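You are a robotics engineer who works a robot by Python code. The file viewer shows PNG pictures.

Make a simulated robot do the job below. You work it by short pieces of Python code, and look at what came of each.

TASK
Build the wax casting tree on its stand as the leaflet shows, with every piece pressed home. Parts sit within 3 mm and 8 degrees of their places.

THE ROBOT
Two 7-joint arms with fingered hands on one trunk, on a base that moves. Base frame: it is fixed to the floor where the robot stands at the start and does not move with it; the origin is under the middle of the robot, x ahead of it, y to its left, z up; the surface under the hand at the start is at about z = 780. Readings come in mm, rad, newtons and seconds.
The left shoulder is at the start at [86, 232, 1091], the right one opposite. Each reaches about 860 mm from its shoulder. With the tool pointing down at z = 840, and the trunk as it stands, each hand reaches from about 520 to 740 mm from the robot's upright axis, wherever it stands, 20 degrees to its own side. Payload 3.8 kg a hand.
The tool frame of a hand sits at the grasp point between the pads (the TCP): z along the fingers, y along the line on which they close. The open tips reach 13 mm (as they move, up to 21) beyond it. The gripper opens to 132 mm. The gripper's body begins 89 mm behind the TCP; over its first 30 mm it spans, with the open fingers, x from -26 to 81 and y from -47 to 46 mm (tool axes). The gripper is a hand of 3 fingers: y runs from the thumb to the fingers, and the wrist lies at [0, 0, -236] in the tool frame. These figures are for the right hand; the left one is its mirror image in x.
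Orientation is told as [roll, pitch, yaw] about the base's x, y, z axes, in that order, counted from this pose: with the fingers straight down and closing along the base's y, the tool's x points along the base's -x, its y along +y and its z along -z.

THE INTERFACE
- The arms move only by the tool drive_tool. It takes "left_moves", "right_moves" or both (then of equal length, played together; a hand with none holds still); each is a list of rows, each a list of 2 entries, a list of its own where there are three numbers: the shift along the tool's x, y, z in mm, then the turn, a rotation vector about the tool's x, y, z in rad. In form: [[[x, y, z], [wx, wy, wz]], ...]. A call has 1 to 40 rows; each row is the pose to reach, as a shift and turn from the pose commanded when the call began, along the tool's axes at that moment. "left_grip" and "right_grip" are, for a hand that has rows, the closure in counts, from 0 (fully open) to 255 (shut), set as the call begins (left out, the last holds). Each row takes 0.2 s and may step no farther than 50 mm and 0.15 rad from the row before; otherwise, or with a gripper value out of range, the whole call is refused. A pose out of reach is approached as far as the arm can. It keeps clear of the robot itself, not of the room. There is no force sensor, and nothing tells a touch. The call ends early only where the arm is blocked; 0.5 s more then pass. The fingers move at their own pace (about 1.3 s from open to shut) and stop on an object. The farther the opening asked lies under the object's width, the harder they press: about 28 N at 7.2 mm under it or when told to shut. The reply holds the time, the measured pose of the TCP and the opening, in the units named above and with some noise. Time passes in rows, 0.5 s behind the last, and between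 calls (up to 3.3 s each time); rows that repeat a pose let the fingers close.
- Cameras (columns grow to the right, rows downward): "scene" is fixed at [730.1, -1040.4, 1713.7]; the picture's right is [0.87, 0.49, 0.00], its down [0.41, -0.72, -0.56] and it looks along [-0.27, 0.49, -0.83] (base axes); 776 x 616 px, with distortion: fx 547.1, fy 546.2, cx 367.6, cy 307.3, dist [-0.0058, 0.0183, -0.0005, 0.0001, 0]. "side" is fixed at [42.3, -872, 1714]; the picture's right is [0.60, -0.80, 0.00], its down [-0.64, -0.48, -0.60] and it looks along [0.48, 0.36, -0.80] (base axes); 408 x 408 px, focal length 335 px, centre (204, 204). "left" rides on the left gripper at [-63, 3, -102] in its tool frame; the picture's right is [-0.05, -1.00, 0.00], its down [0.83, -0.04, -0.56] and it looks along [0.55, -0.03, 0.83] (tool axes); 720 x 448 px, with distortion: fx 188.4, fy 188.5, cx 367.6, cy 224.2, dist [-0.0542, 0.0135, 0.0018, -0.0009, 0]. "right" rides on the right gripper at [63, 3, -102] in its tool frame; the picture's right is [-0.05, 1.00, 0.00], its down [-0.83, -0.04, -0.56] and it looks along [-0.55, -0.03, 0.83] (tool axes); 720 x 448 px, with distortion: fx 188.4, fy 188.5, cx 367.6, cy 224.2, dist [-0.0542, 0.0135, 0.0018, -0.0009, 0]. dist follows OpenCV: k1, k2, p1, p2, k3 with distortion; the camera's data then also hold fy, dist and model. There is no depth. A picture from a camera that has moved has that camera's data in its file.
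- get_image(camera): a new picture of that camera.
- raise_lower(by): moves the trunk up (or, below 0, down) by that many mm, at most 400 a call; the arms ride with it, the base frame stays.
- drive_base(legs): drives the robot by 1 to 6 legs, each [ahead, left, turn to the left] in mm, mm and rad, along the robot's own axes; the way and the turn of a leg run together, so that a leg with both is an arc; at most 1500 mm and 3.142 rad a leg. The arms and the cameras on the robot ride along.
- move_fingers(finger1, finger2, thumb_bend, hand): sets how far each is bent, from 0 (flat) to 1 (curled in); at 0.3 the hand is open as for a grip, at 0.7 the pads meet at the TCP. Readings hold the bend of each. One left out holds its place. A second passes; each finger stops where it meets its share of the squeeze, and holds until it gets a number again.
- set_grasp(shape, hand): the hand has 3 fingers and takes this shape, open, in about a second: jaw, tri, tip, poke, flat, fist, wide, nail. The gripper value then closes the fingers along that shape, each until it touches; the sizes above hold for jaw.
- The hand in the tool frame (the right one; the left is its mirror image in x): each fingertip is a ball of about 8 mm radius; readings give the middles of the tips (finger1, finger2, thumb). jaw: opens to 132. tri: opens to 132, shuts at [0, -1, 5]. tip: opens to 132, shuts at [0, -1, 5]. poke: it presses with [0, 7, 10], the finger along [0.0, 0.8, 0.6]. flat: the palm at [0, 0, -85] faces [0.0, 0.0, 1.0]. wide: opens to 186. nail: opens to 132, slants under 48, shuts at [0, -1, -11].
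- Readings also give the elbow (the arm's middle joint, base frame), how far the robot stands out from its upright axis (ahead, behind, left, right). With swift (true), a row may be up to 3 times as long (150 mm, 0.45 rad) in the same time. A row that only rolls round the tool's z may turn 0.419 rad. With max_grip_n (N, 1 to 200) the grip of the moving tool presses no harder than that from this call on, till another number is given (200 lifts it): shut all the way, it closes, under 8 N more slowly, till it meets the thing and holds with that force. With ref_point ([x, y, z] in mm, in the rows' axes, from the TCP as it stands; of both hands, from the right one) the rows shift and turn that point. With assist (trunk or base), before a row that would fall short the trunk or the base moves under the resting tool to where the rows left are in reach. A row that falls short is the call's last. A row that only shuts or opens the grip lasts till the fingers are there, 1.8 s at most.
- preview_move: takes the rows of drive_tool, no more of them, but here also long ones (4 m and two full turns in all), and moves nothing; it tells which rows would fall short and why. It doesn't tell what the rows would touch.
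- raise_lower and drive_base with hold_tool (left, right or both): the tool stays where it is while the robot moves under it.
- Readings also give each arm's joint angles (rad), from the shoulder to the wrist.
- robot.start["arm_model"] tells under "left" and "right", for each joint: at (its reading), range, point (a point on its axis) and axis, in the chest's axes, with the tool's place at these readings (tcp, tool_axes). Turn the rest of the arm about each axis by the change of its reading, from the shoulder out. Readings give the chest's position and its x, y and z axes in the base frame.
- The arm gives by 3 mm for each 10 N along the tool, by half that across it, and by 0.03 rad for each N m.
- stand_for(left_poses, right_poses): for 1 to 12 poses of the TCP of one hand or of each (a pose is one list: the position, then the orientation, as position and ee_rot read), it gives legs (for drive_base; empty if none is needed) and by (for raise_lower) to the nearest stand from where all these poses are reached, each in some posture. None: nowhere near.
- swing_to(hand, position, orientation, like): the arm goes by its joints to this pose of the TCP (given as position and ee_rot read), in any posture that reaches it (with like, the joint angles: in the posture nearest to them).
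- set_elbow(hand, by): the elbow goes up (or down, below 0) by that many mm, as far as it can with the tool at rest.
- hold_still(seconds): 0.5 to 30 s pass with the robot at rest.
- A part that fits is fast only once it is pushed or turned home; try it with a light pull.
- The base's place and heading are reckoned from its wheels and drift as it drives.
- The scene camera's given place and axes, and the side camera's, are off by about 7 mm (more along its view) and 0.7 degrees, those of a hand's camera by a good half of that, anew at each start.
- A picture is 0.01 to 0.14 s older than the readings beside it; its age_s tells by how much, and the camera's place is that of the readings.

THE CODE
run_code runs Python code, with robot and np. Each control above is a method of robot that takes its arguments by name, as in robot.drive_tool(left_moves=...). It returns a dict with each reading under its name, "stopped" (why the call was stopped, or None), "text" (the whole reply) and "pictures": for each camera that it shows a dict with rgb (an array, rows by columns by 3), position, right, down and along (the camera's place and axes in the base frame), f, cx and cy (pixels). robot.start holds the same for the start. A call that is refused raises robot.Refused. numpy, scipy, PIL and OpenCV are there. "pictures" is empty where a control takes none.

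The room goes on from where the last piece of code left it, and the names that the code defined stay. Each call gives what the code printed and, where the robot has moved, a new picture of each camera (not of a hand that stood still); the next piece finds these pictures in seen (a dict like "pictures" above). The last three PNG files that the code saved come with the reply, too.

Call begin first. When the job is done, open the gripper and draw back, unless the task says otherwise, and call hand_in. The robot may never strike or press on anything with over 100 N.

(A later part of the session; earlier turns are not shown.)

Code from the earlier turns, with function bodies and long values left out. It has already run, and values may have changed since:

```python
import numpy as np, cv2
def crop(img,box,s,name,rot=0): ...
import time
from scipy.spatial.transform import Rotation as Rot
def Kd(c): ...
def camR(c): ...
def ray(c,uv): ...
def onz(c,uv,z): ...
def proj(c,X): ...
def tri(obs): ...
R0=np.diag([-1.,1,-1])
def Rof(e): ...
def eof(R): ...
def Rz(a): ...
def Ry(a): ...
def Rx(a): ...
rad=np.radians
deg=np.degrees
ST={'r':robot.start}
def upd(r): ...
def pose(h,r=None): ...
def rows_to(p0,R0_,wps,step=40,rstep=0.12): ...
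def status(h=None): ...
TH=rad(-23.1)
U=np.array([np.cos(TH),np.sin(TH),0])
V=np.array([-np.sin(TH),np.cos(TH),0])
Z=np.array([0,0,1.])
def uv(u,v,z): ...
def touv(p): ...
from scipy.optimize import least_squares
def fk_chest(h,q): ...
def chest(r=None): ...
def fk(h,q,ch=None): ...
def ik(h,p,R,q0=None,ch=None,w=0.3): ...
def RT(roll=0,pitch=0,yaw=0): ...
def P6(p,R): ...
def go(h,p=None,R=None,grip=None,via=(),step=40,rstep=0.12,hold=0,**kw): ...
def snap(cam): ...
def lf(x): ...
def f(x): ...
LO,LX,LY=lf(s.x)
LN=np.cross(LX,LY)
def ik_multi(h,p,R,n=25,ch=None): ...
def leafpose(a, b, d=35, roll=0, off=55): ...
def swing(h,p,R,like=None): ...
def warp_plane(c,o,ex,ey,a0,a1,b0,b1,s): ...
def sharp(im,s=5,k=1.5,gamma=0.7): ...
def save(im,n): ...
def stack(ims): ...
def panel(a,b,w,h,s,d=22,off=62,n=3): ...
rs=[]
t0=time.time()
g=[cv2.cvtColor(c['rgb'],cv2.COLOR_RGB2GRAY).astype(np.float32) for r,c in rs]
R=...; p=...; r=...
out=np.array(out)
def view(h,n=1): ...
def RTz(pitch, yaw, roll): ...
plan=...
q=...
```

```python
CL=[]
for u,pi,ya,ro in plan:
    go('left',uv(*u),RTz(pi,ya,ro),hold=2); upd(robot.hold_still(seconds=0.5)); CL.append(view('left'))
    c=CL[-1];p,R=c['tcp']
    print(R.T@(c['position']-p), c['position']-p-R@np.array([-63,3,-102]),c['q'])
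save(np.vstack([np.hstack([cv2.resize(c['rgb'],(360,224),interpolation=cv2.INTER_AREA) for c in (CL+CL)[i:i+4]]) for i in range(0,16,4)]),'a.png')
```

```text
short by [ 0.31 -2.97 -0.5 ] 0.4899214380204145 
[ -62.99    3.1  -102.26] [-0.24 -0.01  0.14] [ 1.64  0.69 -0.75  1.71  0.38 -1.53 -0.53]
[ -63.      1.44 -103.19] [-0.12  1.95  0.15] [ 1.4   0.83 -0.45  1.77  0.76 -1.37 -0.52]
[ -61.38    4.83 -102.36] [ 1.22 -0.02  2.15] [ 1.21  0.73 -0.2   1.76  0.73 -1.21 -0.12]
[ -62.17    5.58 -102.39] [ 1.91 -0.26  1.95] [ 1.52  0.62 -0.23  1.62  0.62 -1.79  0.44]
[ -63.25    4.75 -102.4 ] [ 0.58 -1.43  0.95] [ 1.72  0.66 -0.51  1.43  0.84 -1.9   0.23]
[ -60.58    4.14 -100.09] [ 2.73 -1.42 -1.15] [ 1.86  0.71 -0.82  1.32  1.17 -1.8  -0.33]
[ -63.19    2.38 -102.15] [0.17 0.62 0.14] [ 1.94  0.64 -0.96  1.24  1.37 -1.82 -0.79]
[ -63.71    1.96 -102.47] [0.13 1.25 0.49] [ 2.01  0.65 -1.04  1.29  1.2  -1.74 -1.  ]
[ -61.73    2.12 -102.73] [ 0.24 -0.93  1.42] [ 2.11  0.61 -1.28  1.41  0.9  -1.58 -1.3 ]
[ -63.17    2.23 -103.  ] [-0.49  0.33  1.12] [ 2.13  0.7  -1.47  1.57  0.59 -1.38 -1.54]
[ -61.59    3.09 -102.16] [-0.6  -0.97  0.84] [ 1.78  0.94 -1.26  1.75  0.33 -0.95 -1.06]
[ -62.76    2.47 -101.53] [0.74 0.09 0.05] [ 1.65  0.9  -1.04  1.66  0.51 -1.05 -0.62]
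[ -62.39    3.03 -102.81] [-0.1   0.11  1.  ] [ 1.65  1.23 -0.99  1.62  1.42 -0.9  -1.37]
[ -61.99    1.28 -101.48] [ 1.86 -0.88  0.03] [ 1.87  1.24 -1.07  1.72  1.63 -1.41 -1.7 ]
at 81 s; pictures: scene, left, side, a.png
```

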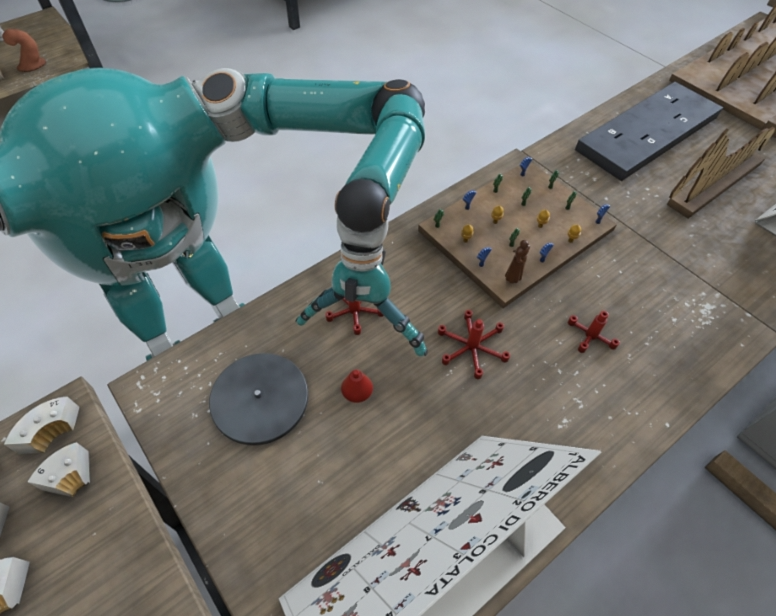

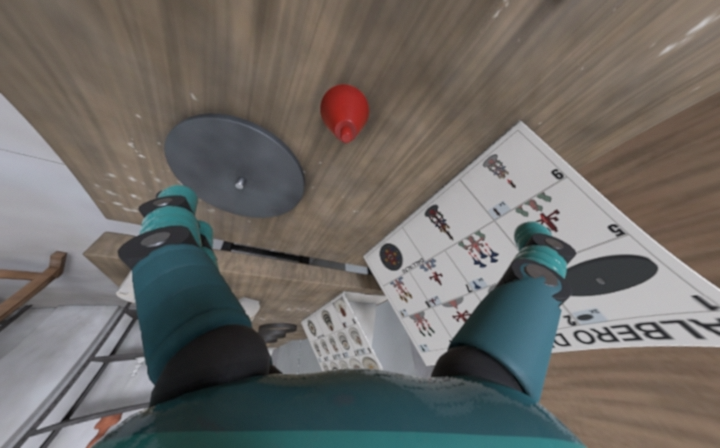

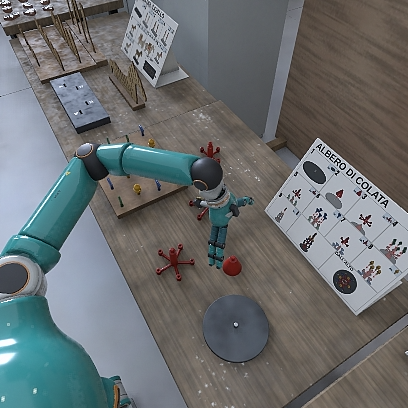

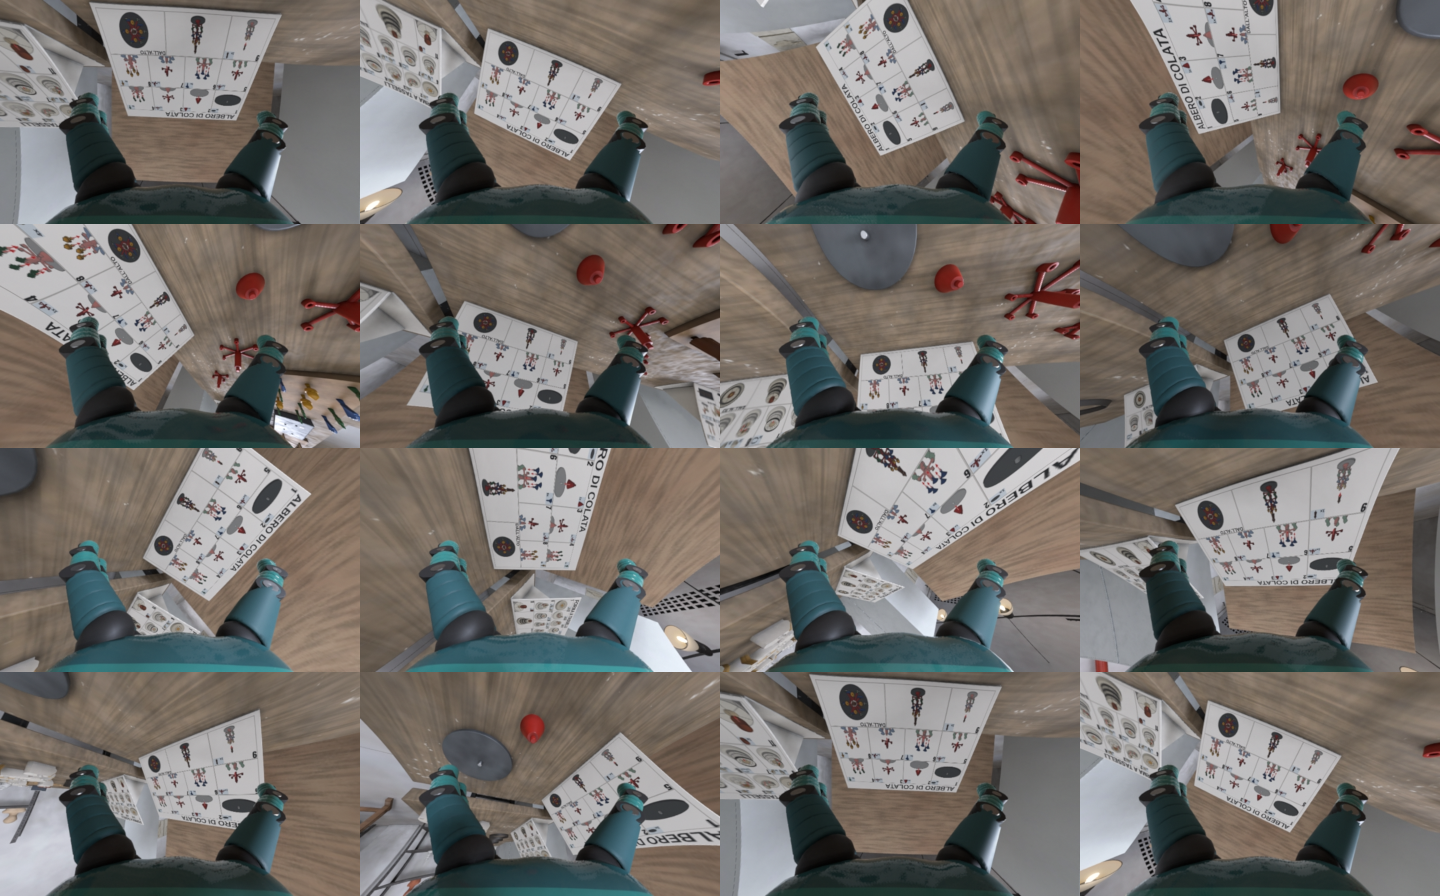

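```python
def gray(im): return cv2.cvtColor(im,cv2.COLOR_RGB2GRAY).astype(np.float32)
def subpk(m):
    y,x=np.unravel_index(np.argmax(m),m.shape)
    if not(0<y<m.shape[0]-1 and 0<x<m.shape[1]-1): return None
    dx=(m[y,x-1]-m[y,x+1])/(2*(m[y,x-1]-2*m[y,x]+m[y,x+1]));dy=(m[y-1,x]-m[y+1,x])/(2*(m[y-1,x]-2*m[y,x]+m[y+1,x]))
    return x+dx,y+dy,m[y,x]
CAL={'left':np.zeros(6),'right':np.zeros(6)}
def corr(c,x=None):
    if 'h' not in c: return c
    x=CAL[c['h']] if x is None else x
    R=camR(c); u_,_,vt=np.linalg.svd(R);R=u_@vt
    d=dict(c); d['position']=np.array(c['position'])+R@x[:3]; R2=R@Rot.from_rotvec(x[3:]/1000).as_matrix()
    d['right'],d['down'],d['along']=R2.T; d.pop('h'); d['hand']=c['h']; return d
SC=2.0
def leafwarp(c): return gray(warp_plane(c,LO,LX,LY,-20,440,-20,320,SC))
def match_leaf(views,ref,pts,hw=22,sr=16,thr=0.85):
    O=[]
    for i,c in enumerate(views):
        cc=corr(c); g=leafwarp(cc)
        for j,(x,y) in enumerate(pts):
            if min(x,y)<hw+sr or y+hw+sr>=g.shape[0] or x+hw+sr>=g.shape[1]: continue
            s=g[y-hw-sr:y+hw+sr+1,x-hw-sr:x+hw+sr+1]
            if s.min()<=0: continue
            pk=subpk(cv2.matchTemplate(s,ref[y-hw:y+hw+1,x-hw:x+hw+1],cv2.TM_CCOEFF_NORMED))
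            if pk is None or pk[2]<thr: continue
            X=LO+LX*(-20+(x+pk[0]-sr)/SC)+LY*(320-(y+pk[1]-sr)/SC)
            if (X-cc['position'])@cc['along']<30: continue
            O.append((i,j,*proj(cc,X)[0]))
    return np.array(O)
ref=leafwarp(corr(CL[0]))
mask=np.zeros(ref.shape,np.uint8);mask[60:620,60:860]=1
pts=cv2.goodFeaturesToTrack(cv2.GaussianBlur(ref,(0,0),2),110,0.02,30,mask=mask,blockSize=15)[:,0].astype(int)
O=match_leaf(CL,ref,pts); print(len(pts),len(O),np.bincount(O[:,0].astype(int)))
def projv(c,X):
    Xc=(X-np.array(c['position']))@camR(c);K,d=Kd(c);x=Xc[:,0]/Xc[:,2];y=Xc[:,1]/Xc[:,2];r2=x*x+y*y
    k=1+d[0]*r2+d[1]*r2*r2+d[4]*r2**3
    return np.c_[K[0,0]*(x*k+2*d[2]*x*y+d[3]*(r2+2*x*x))+K[0,2],K[1,1]*(y*k+d[2]*(r2+2*y*y)+2*d[3]*x*y)+K[1,2]]
def ba(views,O,pts,h='left',pv=None):
    ab=np.c_[-20+pts[:,0]/SC,320-pts[:,1]/SC]; n=len(pts); vi=O[:,0].astype(int); pj=O[:,1].astype(int); nv=len(views)
    def f(x):
        a=ab+x[9:9+2*n].reshape(n,2); hgt=x[6]+x[7]*(a[:,0]-210)/200+x[8]*(a[:,1]-150)/150
        X=LO+a[:,:1]*LX+a[:,1:]*LY+hgt[:,None]*LN; res=np.zeros((len(O),2))
        for i,c in enumerate(views):
            m=vi==i; xx=x[:6]+(x[9+2*n+6*i:15+2*n+6*i] if pv else 0)
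            res[m]=projv(corr(c,xx),X[pj[m]])-O[m,2:]
        ex=[x[9:9+2*n]*1e-3]
        if pv: ex.append((x[9+2*n:].reshape(nv,6)/pv).ravel()*0.15)
        return np.r_[res.ravel(),np.concatenate(ex)]
    s=least_squares(f,np.r_[CAL[h],np.zeros(3+2*n+(6*nv if pv else 0))],loss='soft_l1',f_scale=0.3,max_nfev=30)
    res=s.fun[:2*len(O)].reshape(-1,2)
    print('x',s.x[:9],'rms',np.sqrt((res**2).mean()),'med',np.median(np.abs(res)))
    print('per view',np.array([np.median(np.linalg.norm(res[vi==i],axis=1)) for i in range(nv)]))
    return s,res
s,res=ba(CL,O,pts)
s2,res2=ba(CL,O,pts,pv=1.0); print(s2.x[-6*len(CL):].reshape(-1,6))
```

```text
110 1221 [110 110 105  55  82  68  52  89 107  81  82 105  99  76]
x [ 2.51  3.11 -1.16 -1.1   4.34 -2.78 -0.77 -0.1   0.93] rms 0.4761910509983742 med 0.2709953453552032
per view [1.   0.45 0.13 0.8  0.47 0.73 0.23 0.49 0.65 0.22 0.91 0.98 0.44 0.28]
x [ 2.45  3.18 -0.89 -0.57  5.57 -3.94 -0.67  0.06  0.58] rms 0.0783686158732884 med 0.037406671396098545
per view [0.09 0.06 0.07 0.05 0.06 0.06 0.07 0.06 0.07 0.07 0.07 0.06 0.07 0.07]
[[-0.05  1.1  -0.27 -1.09  0.66 -0.21]
 [-0.65 -0.47  0.56  0.58  0.41  1.18]
 [-0.03  0.06  0.68  0.64 -0.69  0.58]
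 [ 1.17 -0.16 -0.63  0.42  0.05 -0.22]
 [ 1.1   0.36 -0.4  -0.14 -1.23  0.43]
 [ 0.29  0.41 -1.18  0.81  1.94 -1.61]
 [-0.08  0.7   0.85 -0.73 -0.54 -0.17]
 [-0.95  0.52 -0.08  0.37  0.14 -0.5 ]
 [-0.19 -0.47  0.3   0.13 -2.95  1.84]
 [-0.24 -0.98  0.65 -0.04 -0.84  0.06]
 [ 0.4  -1.33 -0.41 -0.82  1.86 -1.14]
 [-0.4   0.43 -0.07 -3.02  0.78 -0.15]
 [ 0.12  0.05  0.56  2.12 -0.1   0.75]
 [-0.31 -0.34 -0.63 -0.03  0.07 -0.67]]
at 81 s; pictures: none, as the robot has not moved
```

```python
CAL['left']=s2.x[:6].copy()
Z3=[0,0,0]
def grip(h,g,n=1,**kw):
    return upd(robot.drive_tool(**{h+'_moves':[[Z3,Z3]]*n,h+'_grip':int(g)},**kw))
go('left',uv(680,-400,980),RTz(0,-20,200))
ims=[]
for sh in ['jaw','tri','tip','nail']:
    upd(robot.set_grasp(shape=sh,hand='left'))
    for g in (150,200,220,255):
        r=grip('left',g); print(sh,g,r['left_opening'],r['left_fingertips'],r['left_bend'])
        if g in(200,255): ims.append(snap('left')['rgb'][100:400,220:520])
save(np.vstack([np.hstack(ims[0::2]),np.hstack(ims[1::2])]),'a.png')
```

```text
jaw 150 51.4 [[-12.2, 33.6, 4.6], [11.7, 33.0, 4.6], [0.2, -35.2, 4.0]] [0.55, 0.55, 0.54]
jaw 200 25.0 [[-11.5, 18.8, 4.2], [12.0, 18.9, 4.0], [-1.2, -17.9, 3.0]] [0.64, 0.64, 0.63]
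jaw 220 16.8 [[-12.1, 16.0, 5.2], [12.4, 16.3, 4.9], [0.0, -16.1, 4.2]] [0.65, 0.65, 0.65]
jaw 255 0.0 [[-12.5, 1.6, 2.9], [12.1, 1.5, 3.4], [-0.1, -0.7, 0.9]] [0.73, 0.73, 0.73]
tri 150 51.9 [[-12.1, 33.1, 5.0], [12.1, 33.3, 4.9], [0.3, -34.3, 4.3]] [0.55, 0.55, 0.54]
tri 200 27.3 [[-12.2, 20.0, 3.8], [11.9, 20.0, 3.9], [0.5, -21.2, 3.6]] [0.63, 0.63, 0.62]
tri 220 18.0 [[-11.5, 16.7, 4.6], [11.8, 16.4, 4.9], [0.0, -16.8, 4.6]] [0.65, 0.65, 0.65]
tri 255 0.0 [[-11.8, 2.3, 3.1], [11.5, 1.6, 2.9], [-0.1, -1.3, 1.5]] [0.73, 0.73, 0.72]
tip 150 54.2 [[-12.2, 34.8, 5.6], [12.1, 34.8, 4.5], [0.3, -35.9, 4.0]] [0.54, 0.54, 0.54]
tip 200 26.2 [[-12.2, 18.5, 4.8], [12.1, 19.5, 4.6], [0.2, -20.5, 3.2]] [0.63, 0.63, 0.62]
tip 220 18.5 [[-12.6, 15.3, 3.7], [11.5, 14.9, 4.1], [-0.2, -13.7, 1.3]] [0.66, 0.66, 0.65]
tip 255 0.0 [[-12.6, 1.6, 3.0], [11.6, 2.2, 3.1], [0.2, -0.9, 1.7]] [0.73, 0.73, 0.72]
nail 150 54.3 [[-11.9, 34.6, -6.7], [11.6, 35.7, -7.4], [0.2, -35.8, -6.9]] [0.56, 0.56, 0.42]
nail 200 29.2 [[-11.7, 22.5, -10.8], [12.2, 22.9, -10.7], [0.5, -22.7, -12.0]] [0.66, 0.66, 0.51]
nail 220 17.0 [[-11.6, 15.7, -10.5], [11.8, 16.1, -10.6], [-0.2, -17.9, -12.0]] [0.71, 0.71, 0.54]
nail 255 0.0 [[-11.6, 1.9, -12.8], [11.8, 2.1, -12.3], [0.0, -4.0, -13.7]] [0.77, 0.77, 0.9]
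at 109 s; pictures: scene, left, side, a.png
```

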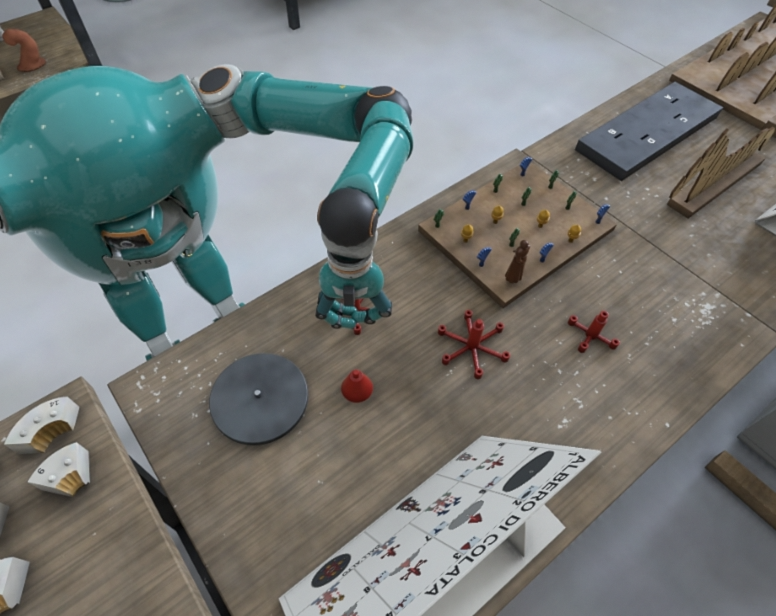

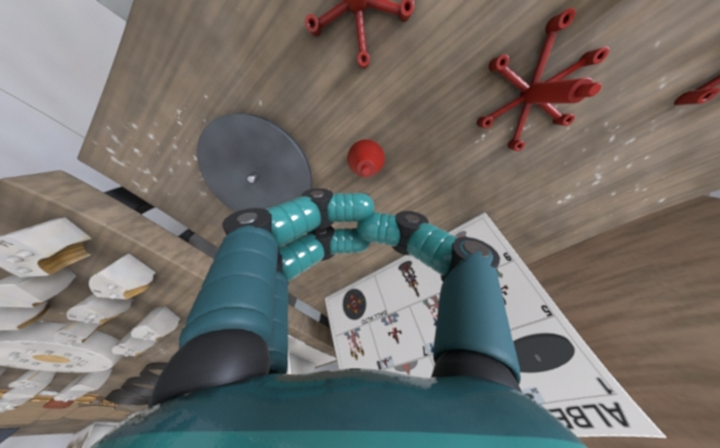

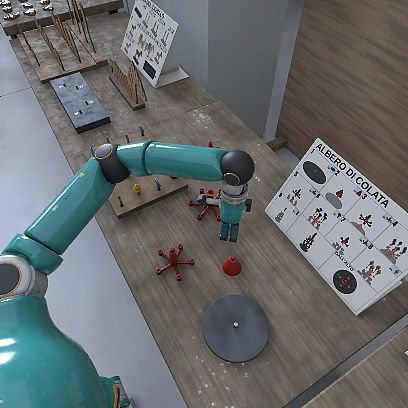

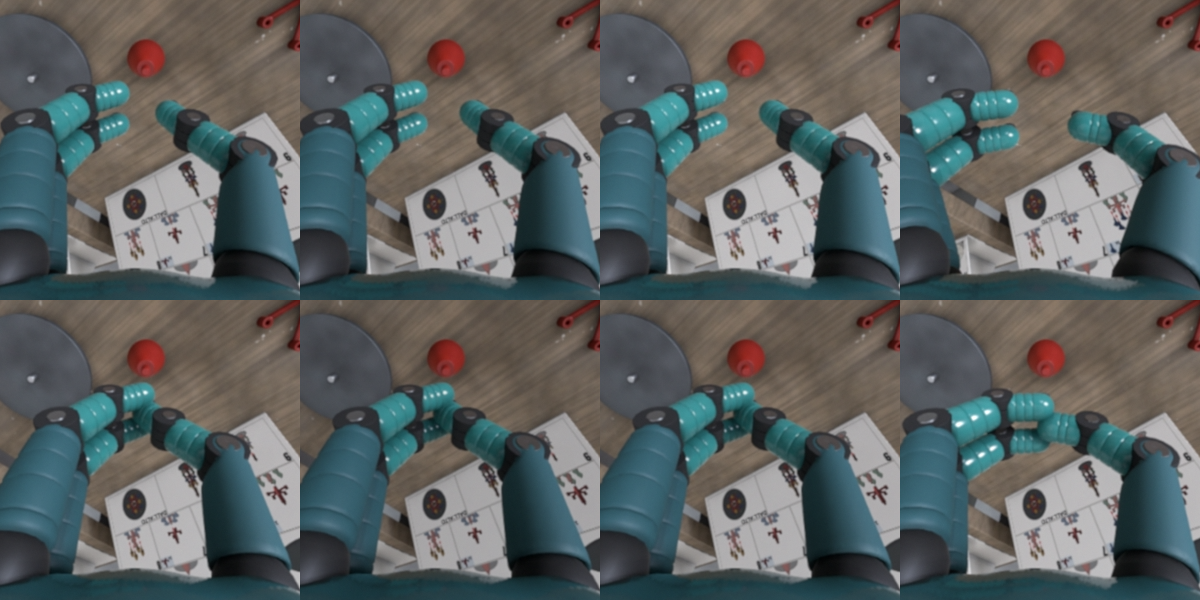

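```python
upd(robot.set_grasp(shape='wide',hand='left'))
print('pin',touv(tri([(corr(CL[-1]),(240,183)),(corr(view('left')),(251,178))])[0]))
SV=[]
for u,pi,ya,ro in [((720,-440,900),0,-20,200),((700,-480,890),25,-90,180),((640,-560,880),10,-30,180),((620,-620,870),25,-90,180),((600,-560,900),0,-90,120),((570,-360,920),20,-90,180),((600,-310,920),0,-30,180)]:
    q,e,mg=ik('left',uv(*u),RTz(pi,ya,ro)); print(q,round(e,2),round(mg,2))
    if e>1: continue
    go('left',uv(*u),RTz(pi,ya,ro),hold=2); SV.append(view('left',3))
save(np.vstack([np.hstack([c['rgb'][:330,130:600] for c in (SV+SV)[i:i+3]]) for i in range(0,9,3)]),'a.png')
```

```text
pin [ 606.17 -573.62  795.09]
[ 2.11  0.89 -1.48  1.27  1.79 -1.53 -1.44] 0.0 0.48
[ 1.76  0.99 -1.05  1.44  1.81 -1.38 -2.33] 0.0 0.63
[ 2.09  0.82 -1.42  1.71  1.59 -1.36 -0.74] 0.0 0.64
[ 1.86  0.8  -1.17  1.69  1.67 -1.22 -1.88] 0.0 0.78
[ 2.19  0.79 -1.46  1.68  1.8  -1.48 -0.75] 0.0 0.53
[ 1.62  1.53 -0.92  2.01  1.95 -1.39 -2.26] 0.0 0.51
[ 2.05  1.45 -1.42  1.9   1.81 -1.53 -1.2 ] 0.0 0.48
at 126 s; pictures: scene, left, side, a.png
```

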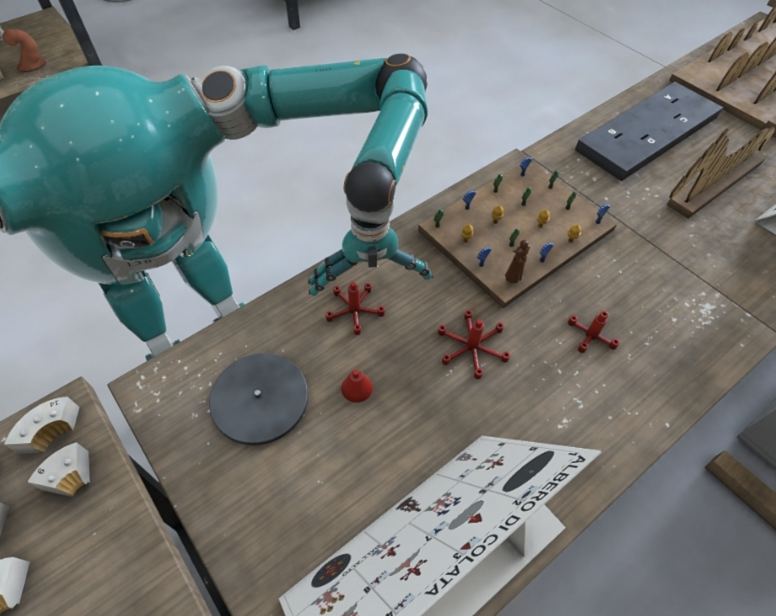

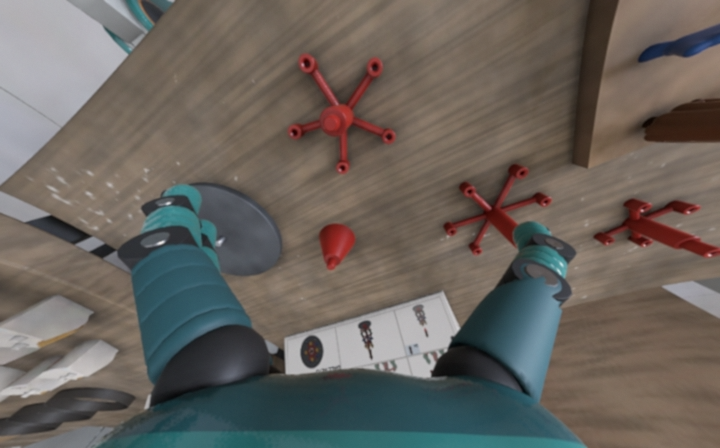

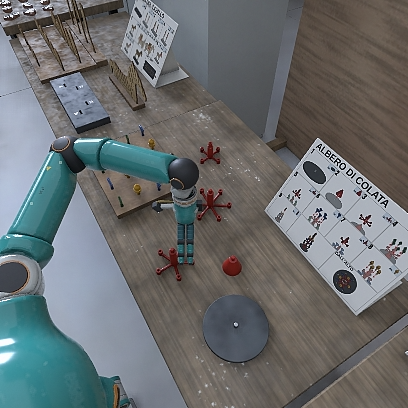

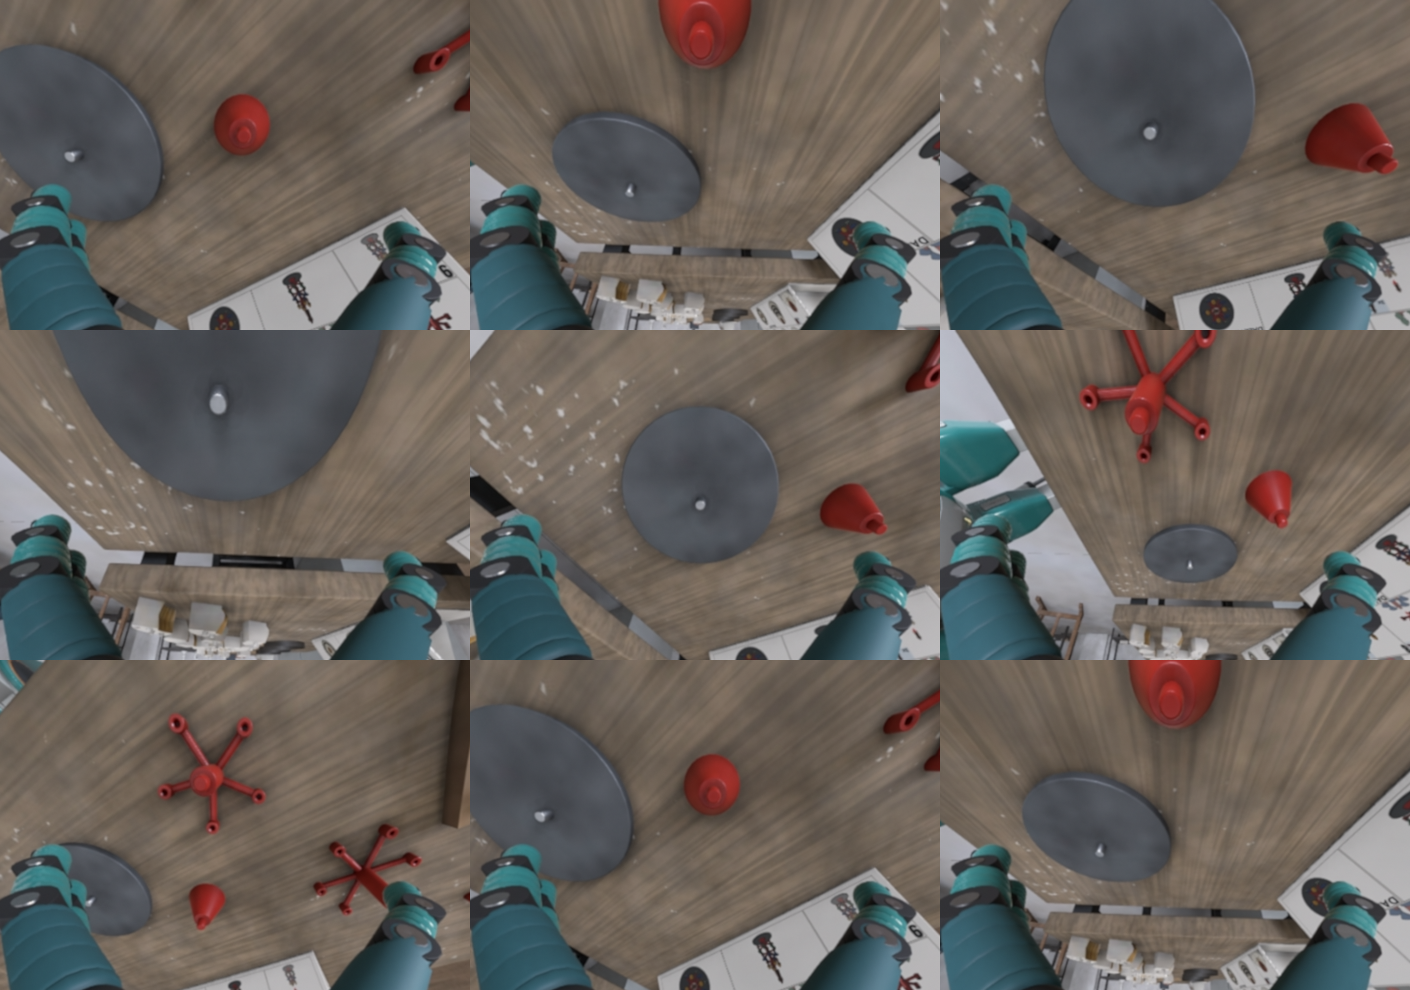

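```python
def pix(i,x,y): return (x-470*(i%3)+130,y-330*(i//3))
SC_=[corr(c) for c in SV]
def T(*o): 
    X,e=tri([(SC_[i],pix(i,x,y)) for i,x,y in o]); print(touv(X),[list(a) for a in e]); return X
pin=T((0,71,156),(1,629.5,191),(2,1150,132.5),(3,218,403),(4,700,504.5),(5,1190,566))
ctop=T((0,244,135),(1,700,43),(2,1390,166),(4,882,528),(5,1283,523),(6,203,926))
s5=T((5,1137,420),(6,202,783))
cups5=[T((5,1090,398),(6,177,722)),T((5,1144,455),(6,165,792)),T((5,1202,432),(6,212,828))]
def grid(im,a0,b1,s,step=5,txt=None):
    im=np.ascontiguousarray(im.copy());h,w=im.shape[:2]
    for a in np.arange(np.ceil(a0/step)*step,a0+w/s,step):
        x=int(round((a-a0)*s)); cv2.line(im,(x,0),(x,8),(255,255,0),1);cv2.line(im,(x,h-8),(x,h),(255,255,0),1)
        if a%(2*step)==0: cv2.putText(im,'%d'%a,(x-8,20),0,0.4,(255,255,0),1)
        for b in np.arange(np.floor(b1/step)*step,b1-h/s,-step):
            y=int(round((b1-b)*s))
            if 0<=y<h and 0<=x<w: im[y:y+2,x:x+2]=(0,255,255) if a==0 else (255,255,255)
    for b in np.arange(np.floor(b1/step)*step,b1-h/s,-step):
        y=int(round((b1-b)*s)); cv2.line(im,(0,y),(8,y),(255,255,0),1)
        if b%(2*step)==0: cv2.putText(im,'%d'%b,(10,y+4),0,0.4,(255,255,0),1)
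    if txt: cv2.putText(im,txt,(40,h-14),0,0.5,(255,255,255),1)
    return im
def gam(im,g=0.7): return (255*(im/255.)**g).astype(np.uint8)
def latdir(c,X):
    d=np.array(X,float)-c['position']; d[2]=0; d/=np.linalg.norm(d); return np.array([d[1],-d[0],0]),d
def zoomv(c,X,w=25,lo=-25,hi=25,s=8,step=5,txt=None,raw=False):
    c=corr(c); e,d=latdir(c,X); o=np.array([X[0],X[1],0.])
    im=warp_plane(c,o,e,Z,-w,w,X[2]+lo,X[2]+hi,s)
    if raw: return im
    dd=X-c['position']
    return grid(gam(im),-w,X[2]+hi,s,step,txt or 'right=(%.2f u,%.2f v) el%d d%d'%(e@U,e@V,deg(np.arctan2(-dd[2],np.linalg.norm(dd[:2]))),np.linalg.norm(dd)))
def zoomh(c,X,w=25,s=8,step=5,txt=None,raw=False):
    im=warp_plane(corr(c),np.array(X,float),-V,U,-w,w,-w,w,s)
    return im if raw else grid(gam(im),-w,w,s,step,txt)
save(np.vstack([np.hstack([zoomv(SV[5],ctop,35,-70,10,6),zoomv(SV[6],ctop,35,-70,10,6),zoomv(SV[4],ctop,35,-70,10,6)]),np.hstack([zoomh(SV[3],pin,17.5,12),zoomh(SV[1],ctop,17.5,12),zoomh(SV[5],cups5[0],17.5,12)])]),'a.png')
```

```text
[ 607.81 -567.96  803.39] [[np.float64(0.9), np.float64(1.1)], [np.float64(0.4), np.float64(1.6)], [np.float64(-0.2), np.float64(1.4)], [np.float64(-0.0), np.float64(-3.2)], [np.float64(0.0), np.float64(-1.2)], [np.float64(-0.6), np.float64(-0.5)]]
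[ 696.59 -407.85  843.56] [[np.float64(1.1), np.float64(0.3)], [np.float64(1.4), np.float64(-4.2)], [np.float64(-1.1), np.float64(1.4)], [np.float64(0.9), np.float64(-0.7)], [np.float64(-0.5), np.float64(-1.0)], [np.float64(-2.2), np.float64(0.6)]]
[ 549.62 -307.79  872.52] [[np.float64(-0.5), np.float64(-0.8)], [np.float64(-0.3), np.float64(0.7)]]
[ 493.91 -317.05  792.68] [[np.float64(-1.5), np.float64(-2.0)], [np.float64(-0.7), np.float64(1.9)]]
[ 539.57 -361.89  802.92] [[np.float64(-0.8), np.float64(-1.0)], [np.float64(-0.3), np.float64(1.1)]]
[ 595.45 -334.87  808.66] [[np.float64(-0.6), np.float64(-0.9)], [np.float64(-0.2), np.float64(0.8)]]
at 126 s; pictures: a.png
```

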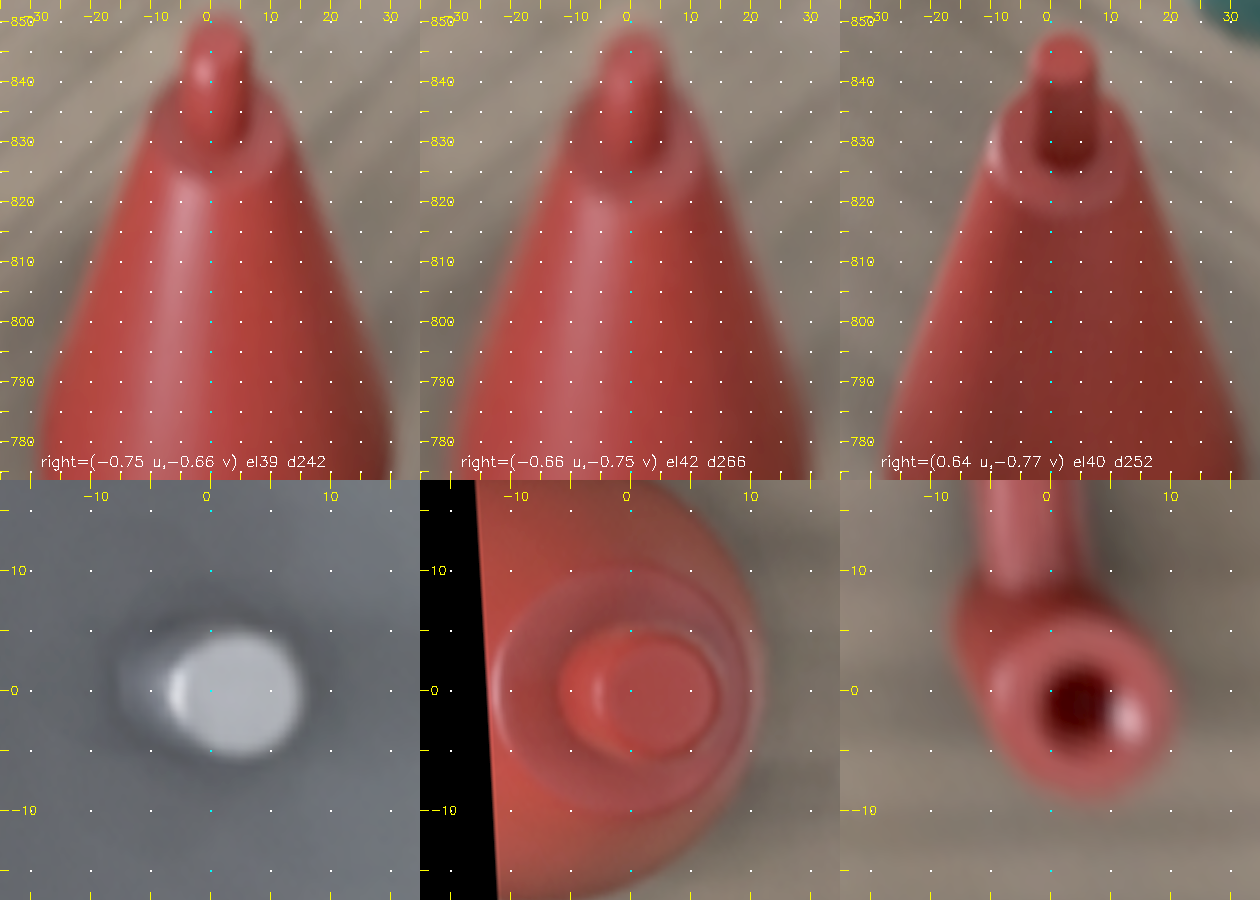

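```python
ZT=[780.0]
def woodmask(im):
    f=cv2.GaussianBlur(im,(0,0),1.0).astype(np.float32)+1; r,g,b=f[...,0],f[...,1],f[...,2]
    return ((r/g>0.99)&(r/g<1.27)&(g/b>0.98)&(g/b<1.36)&(g>45))
def planemap(c,o,ex,ey,a0,a1,b0,b1,s):
    a=np.arange(a0,a1,1/s);b=np.arange(b1,b0,-1/s);A,B=np.meshgrid(a,b); X=(o+A[...,None]*ex+B[...,None]*ey).reshape(-1,3)
    dep=((X-c['position'])@np.array(c['along'])).reshape(A.shape)
    Xc=(X-c['position'])@camR(c); ok=(dep>20)&((np.hypot(Xc[:,0],Xc[:,1])/np.maximum(Xc[:,2],1e-3)).reshape(A.shape)<2.3)
    m=projv(c,X).reshape(*A.shape,2).astype(np.float32); m[~ok]=-100
    J=np.stack([np.gradient(m,axis=0),np.gradient(m,axis=1)],-1)*s
    aa=(J**2).sum((2,3));det=np.abs(J[...,0,0]*J[...,1,1]-J[...,0,1]*J[...,1,0]); smin=np.sqrt(np.maximum((aa-np.sqrt(np.maximum(aa*aa-4*det*det,0)))/2,0))
    H,W=c['rgb'].shape[:2]; ok&=(m[...,0]>3)&(m[...,0]<W-4)&(m[...,1]>3)&(m[...,1]<H-4)
    return m,ok,smin
TB=(-330,850,425,1000)  # a=-v , b=u
def tablewarp(c,box=TB,s=1.0):
    m,ok,res=planemap(c,np.array([0,0,ZT[0]]),-V,U,*box,s)
    wm=cv2.erode(woodmask(c['rgb']).astype(np.uint8),np.ones((7,7)))
    g=np.log(gray(c['rgb'])+8)
    G=cv2.remap(g,m[...,0],m[...,1],cv2.INTER_CUBIC); M=(cv2.remap(wm,m[...,0],m[...,1],cv2.INTER_NEAREST)>0)&ok&(res>0.3)
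    Mf=M.astype(np.float32)
    def nb(sg): return cv2.GaussianBlur(G*Mf,(0,0),sg*s)/np.maximum(cv2.GaussianBlur(Mf,(0,0),sg*s),1e-3)
    return (nb(1.1)-nb(6))*Mf,M,res
ALL=CL+SV
for c in ALL: c['dx']=np.zeros(6)
def cor2(c,x=None,dx=None):
    return corr(c,(CAL[c['h']] if x is None else x)+(c.get('dx',0) if dx is None else dx))
TW=[tablewarp(cor2(c)) for c in ALL]
def mosaic(TW):
    W=[M*np.minimum(res,1.3)**3 for G,M,res in TW]; sw=np.sum(W,0)
    return np.sum([G*w for (G,M,res),w in zip(TW,W)],0)/np.maximum(sw,1e-6),sw
Mo,sw=mosaic(TW); save(np.clip(128+Mo*1500,0,255),'a.png')
save(np.clip(128+np.hstack([TW[-2][0][:,400:],TW[-4][0][:,400:]])*1500,0,255),'b.png')
```

```text
at 126 s; pictures: a.png, b.png
```

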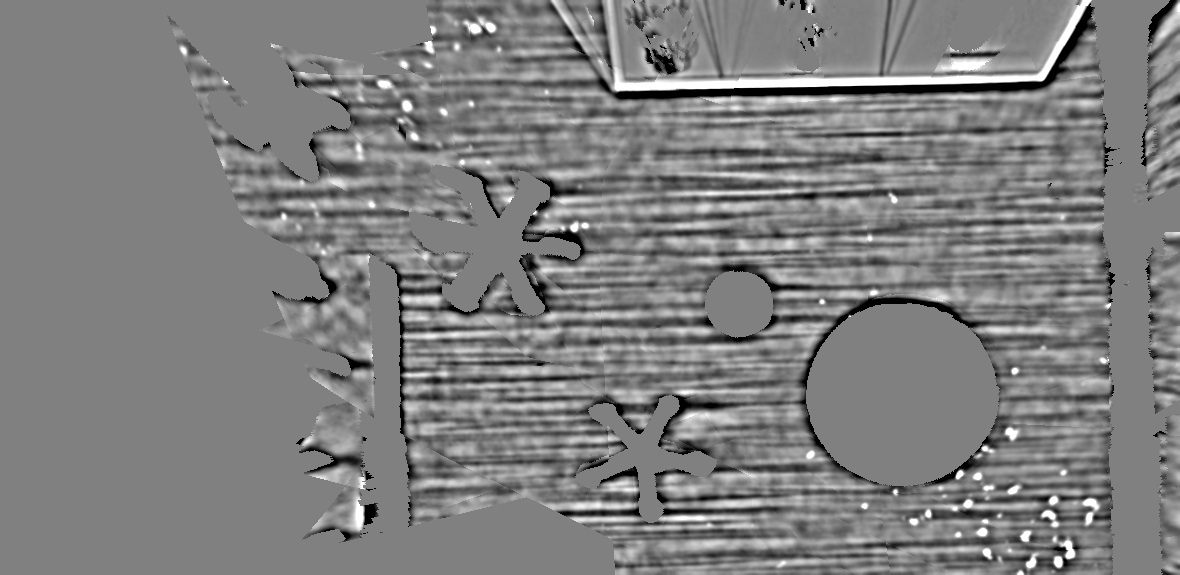

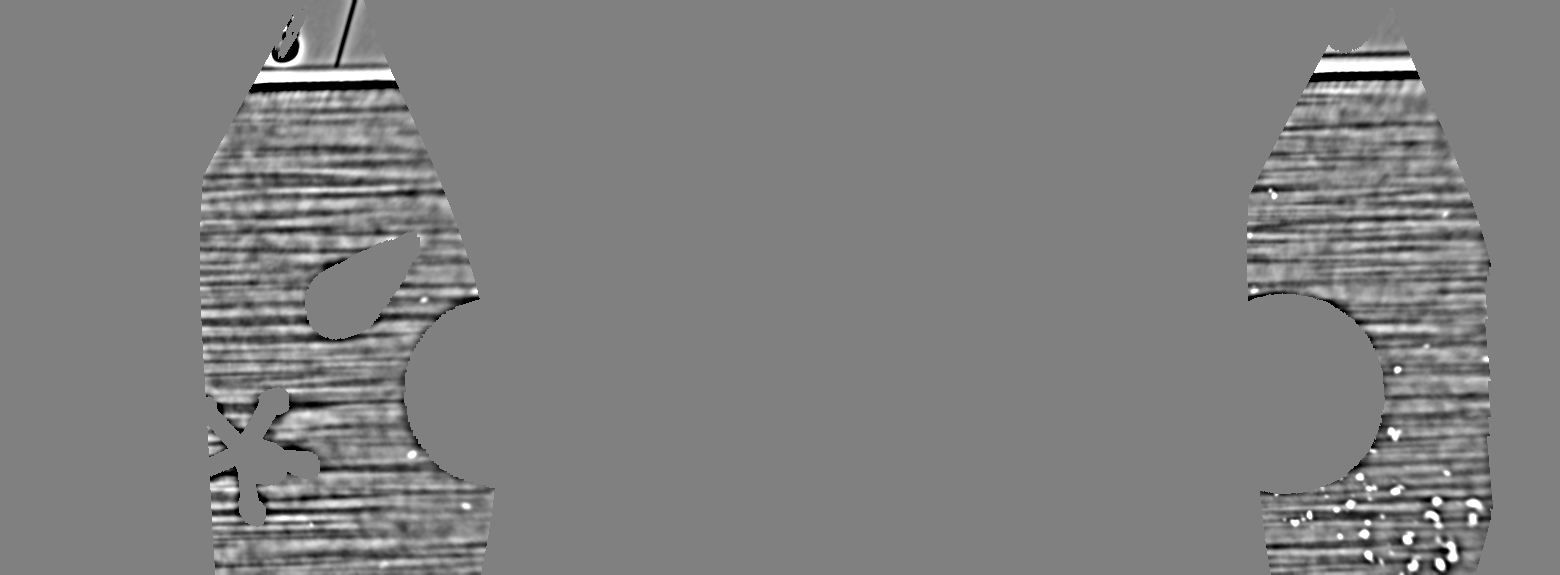

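```python
aa,bb=np.meshgrid(np.arange(TB[0],TB[1],1.),np.arange(TB[3],TB[2],-1.))
VALID=(aa<768)&(bb>436)&~((aa>262)&(bb>895))&~((aa<85)&(bb<765))
def patch_obs(TW,Mo,sw,sr=5,hw=18,stp=18,thr=0.6,loo=True):
    O=[]
    W=[M*np.minimum(res,1.3)**3 for G,M,res in TW]
    for i,(G,M,res) in enumerate(TW):
        if loo:
            s2_=sw-W[i]; Mi=((Mo*sw-G*W[i])/np.maximum(s2_,1e-6)).astype(np.float32); okm=s2_>0.05
        else: Mi=Mo.astype(np.float32); okm=sw>0.05
        good=cv2.erode((M&okm&VALID).astype(np.uint8),np.ones((2*(hw+sr)+1,)*2),borderValue=0)
        gy,gx=np.gradient(Mi)
        for y in range(hw+sr,G.shape[0]-hw-sr,stp):
            for x in range(hw+sr,G.shape[1]-hw-sr,stp):
                if not good[y,x] or res[y,x]<0.38: continue
                sl=np.s_[y-hw:y+hw+1,x-hw:x+hw+1]
                pk=subpk(cv2.matchTemplate(G[y-hw-sr:y+hw+sr+1,x-hw-sr:x+hw+sr+1].astype(np.float32),Mi[sl],cv2.TM_CCOEFF_NORMED))
                if pk is None or pk[2]<thr: continue
                g=np.c_[gx[sl].ravel(),-gy[sl].ravel()]; Hs=g.T@g/(Mi[sl]**2).sum()/max(1-pk[2],0.04)
                O.append((i,y*10000+x,TB[0]+x+pk[0]-sr,TB[3]-(y+pk[1]-sr),TB[0]+x,TB[3]-y,Hs[0,0],Hs[0,1],Hs[1,1]))
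    return np.array(O)
def undist(c,px):
    K,d=Kd(c); p=cv2.undistortPointsIter(np.array(px,float).reshape(-1,1,2),K,d,None,None,(3,100,1e-9))[:,0]; return np.c_[p,np.ones(len(p))]
def joint(views,OT,OL,prior=np.array([.7,.7,.7,1.5,1.5,1.5]),fixcal=()):
    nv=len(views); cs=[cor2(c) for c in views]
    ti=OT[:,0].astype(int); tj=np.unique(OT[:,1],return_inverse=True)[1]; tr=np.zeros((len(OT),3))
    li=OL[:,0].astype(int); lj=OL[:,1].astype(int); lr=np.zeros((len(OL),3))
    for i,c in enumerate(cs):
        m=ti==i
        if m.any():
            Xc=(-V*OT[m,2:3]+U*OT[m,3:4]+Z*ZT[0]-c['position'])@camR(c); tr[m]=Xc/Xc[:,2:]
        m=li==i
        if m.any(): lr[m]=undist(c,OL[m,2:])
    Hs=np.stack([OT[:,6:8],OT[:,7:9]],1); Lc=np.linalg.cholesky(Hs+1e-4*np.eye(2)).transpose(0,2,1)
    HS=np.zeros((tj.max()+1,2,2));np.add.at(HS,tj,Hs+1e-4*np.eye(2));HSi=np.linalg.inv(HS)
    def f(x):
        cal={'left':x[0:6],'right':x[6:12]}; dx=x[16:].reshape(nv,6)
        cs=[cor2(c,cal[c['h']],dx[i]) for i,c in enumerate(views)]
        Ps=np.array([c['position'] for c in cs]);Rs=np.array([camR(c) for c in cs])
        d=np.einsum('nij,nj->ni',Rs[ti],tr);X=Ps[ti]+d*((x[12]-Ps[ti,2])/d[:,2])[:,None];Pp=np.c_[-X@V,X@U]
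        b=np.zeros((len(HS),2));np.add.at(b,tj,np.einsum('nij,nj->ni',Hs+1e-4*np.eye(2),Pp));Pm=np.einsum('nij,nj->ni',HSi,b)
        rt=np.einsum('nij,nj->ni',Lc,Pp-Pm[tj])*3
        n=LN+LX*x[14]/200+LY*x[15]/150; o=LO+LX*210+LY*150+LN*x[13]
        d=np.einsum('nij,nj->ni',Rs[li],lr);t=((o-Ps[li])@n)/(d@n);X=Ps[li]+d*t[:,None];Pp=np.c_[X@LX,X@LY]
        b=np.zeros((lj.max()+1,2));np.add.at(b,lj,Pp);Pm=b/np.maximum(np.bincount(lj),1)[:,None]
        rl=(Pp-Pm[lj])*(188/t)[:,None]*3
        f.rt,f.rl=rt,rl
        rob=lambda r:r/(1+(r/1.0)**2)**0.25
        return np.r_[rob(rt).ravel(),rob(rl).ravel(),(dx/prior).ravel(),(x[:6]-CAL['left'])*(100 if 'left' in fixcal else 0.01),(x[6:12]-CAL['right'])*(100 if 'right' in fixcal else 0.01)]
    s=least_squares(f,np.r_[CAL['left'],CAL['right'],ZT[0],0,0,0,np.concatenate([c['dx'] for c in views])],max_nfev=15)
    f(s.x);print('n',len(OT),len(OL),'med t',np.median(np.abs(f.rt)),'med l',np.median(np.abs(f.rl)),'x',s.x[:16])
    CAL['left']=s.x[:6].copy();CAL['right']=s.x[6:12].copy();ZT[0]=s.x[12]
    for i,c in enumerate(views): c['dx']=s.x[16:].reshape(nv,6)[i].copy()
    return s
def match_leaf2(views): return match_leaf([cor2(c) for c in views],ref,pts)
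t0=time.time()
for it in range(4):
    TW=[tablewarp(cor2(c)) for c in ALL]; Mo,sw=mosaic(TW)
    OT=patch_obs(TW,Mo,sw,sr=5 if it<2 else 3); OL=match_leaf2(ALL)
    s=joint(ALL,OT,OL); print(time.time()-t0)
print(np.bincount(OT[:,0].astype(int)),np.bincount(OL[:,0].astype(int)))
print(np.array([c['dx'] for c in ALL]))
TW=[tablewarp(cor2(c)) for c in ALL]; Mo,sw=mosaic(TW);save(np.clip(128+Mo*1500*VALID,0,255),'a.png')
```

```text
n 2675 1378 med t 0.2663548490582916 med l 0.19137646379110262 x [  2.54   3.24  -0.28  -1.52   4.43  -4.15   0.    -0.     0.    -0.    -0.    -0.   781.38  -0.82   0.02  -0.67]
32.246079206466675
n 2663 1403 med t 0.21465286753243776 med l 0.17787551095050402 x [  2.58   3.11  -0.4   -0.87   4.06  -4.1    0.     0.     0.    -0.    -0.    -0.   781.02  -0.65  -0.18  -0.7 ]
52.06751036643982
code22:10: RuntimeWarning: overflow encountered in cast
  m=projv(c,X).reshape(*A.shape,2).astype(np.float32); m[~ok]=-100
n 2809 1406 med t 0.20887667026667067 med l 0.17698484112496338 x [  2.55   3.2   -0.38  -0.99   4.24  -3.92   0.    -0.     0.    -0.    -0.    -0.   781.08  -0.79  -0.03  -0.74]
73.2596914768219
n 2809 1404 med t 0.2060150072089158 med l 0.1791511203465892 x [  2.56   3.15  -0.38  -1.02   4.17  -3.97  -0.    -0.     0.    -0.    -0.    -0.   781.05  -0.73  -0.11  -0.74]
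94.97104954719543
[  8  92  58 152 178 246 274 242  98  35  35  17 101 158 250 110 154 124 206 123 148] [110 110 109  81  82  67  52  89 107  81  82 105  99  76  25  22  32   0  20  34  21]
[[-0.11  1.04 -0.28 -1.34  1.01 -0.47]
 [-0.42 -0.49  0.69  0.76 -0.68  1.19]
 [ 0.1  -0.21  1.11  1.33 -1.93  0.25]
 [ 1.1  -0.52 -0.45  1.43 -0.36 -0.39]
 [ 1.26 -0.02  0.06 -0.13 -3.23 -0.29]
 [ 0.51  0.18 -1.09 -0.46  0.16 -1.76]
 [ 0.16  0.54  0.8  -2.69 -0.58  0.79]
 [-0.63  0.63 -0.52 -0.29  0.1  -0.23]
 [-0.09 -0.65  0.07 -0.67 -1.65  2.41]
 [-0.22 -0.87  0.66  0.52  0.98  0.45]
 [ 0.38 -1.03 -0.39  0.18  3.14 -0.92]
 [-0.13  0.69 -0.17 -2.51  0.08 -0.04]
 [ 0.3   0.5   0.53  2.9  -0.01  1.26]
 [-0.4  -0.11 -0.47 -0.33  2.52 -0.22]
 [-0.1   0.87  0.17  0.87  0.55 -1.96]
 [ 0.13  1.02 -0.84  0.1   0.9  -0.29]
 [ 0.04  0.98  0.34 -0.16 -0.86  0.06]
 [-0.18 -1.86  0.19 -0.92 -0.65  0.37]
 [-0.07 -0.91 -0.6   1.05  1.03  0.84]
 [-0.5  -0.6   0.25  0.06  0.52  0.08]
 [-1.14  0.82 -0.05  0.29 -1.04 -1.11]]
at 126 s; pictures: a.png
```

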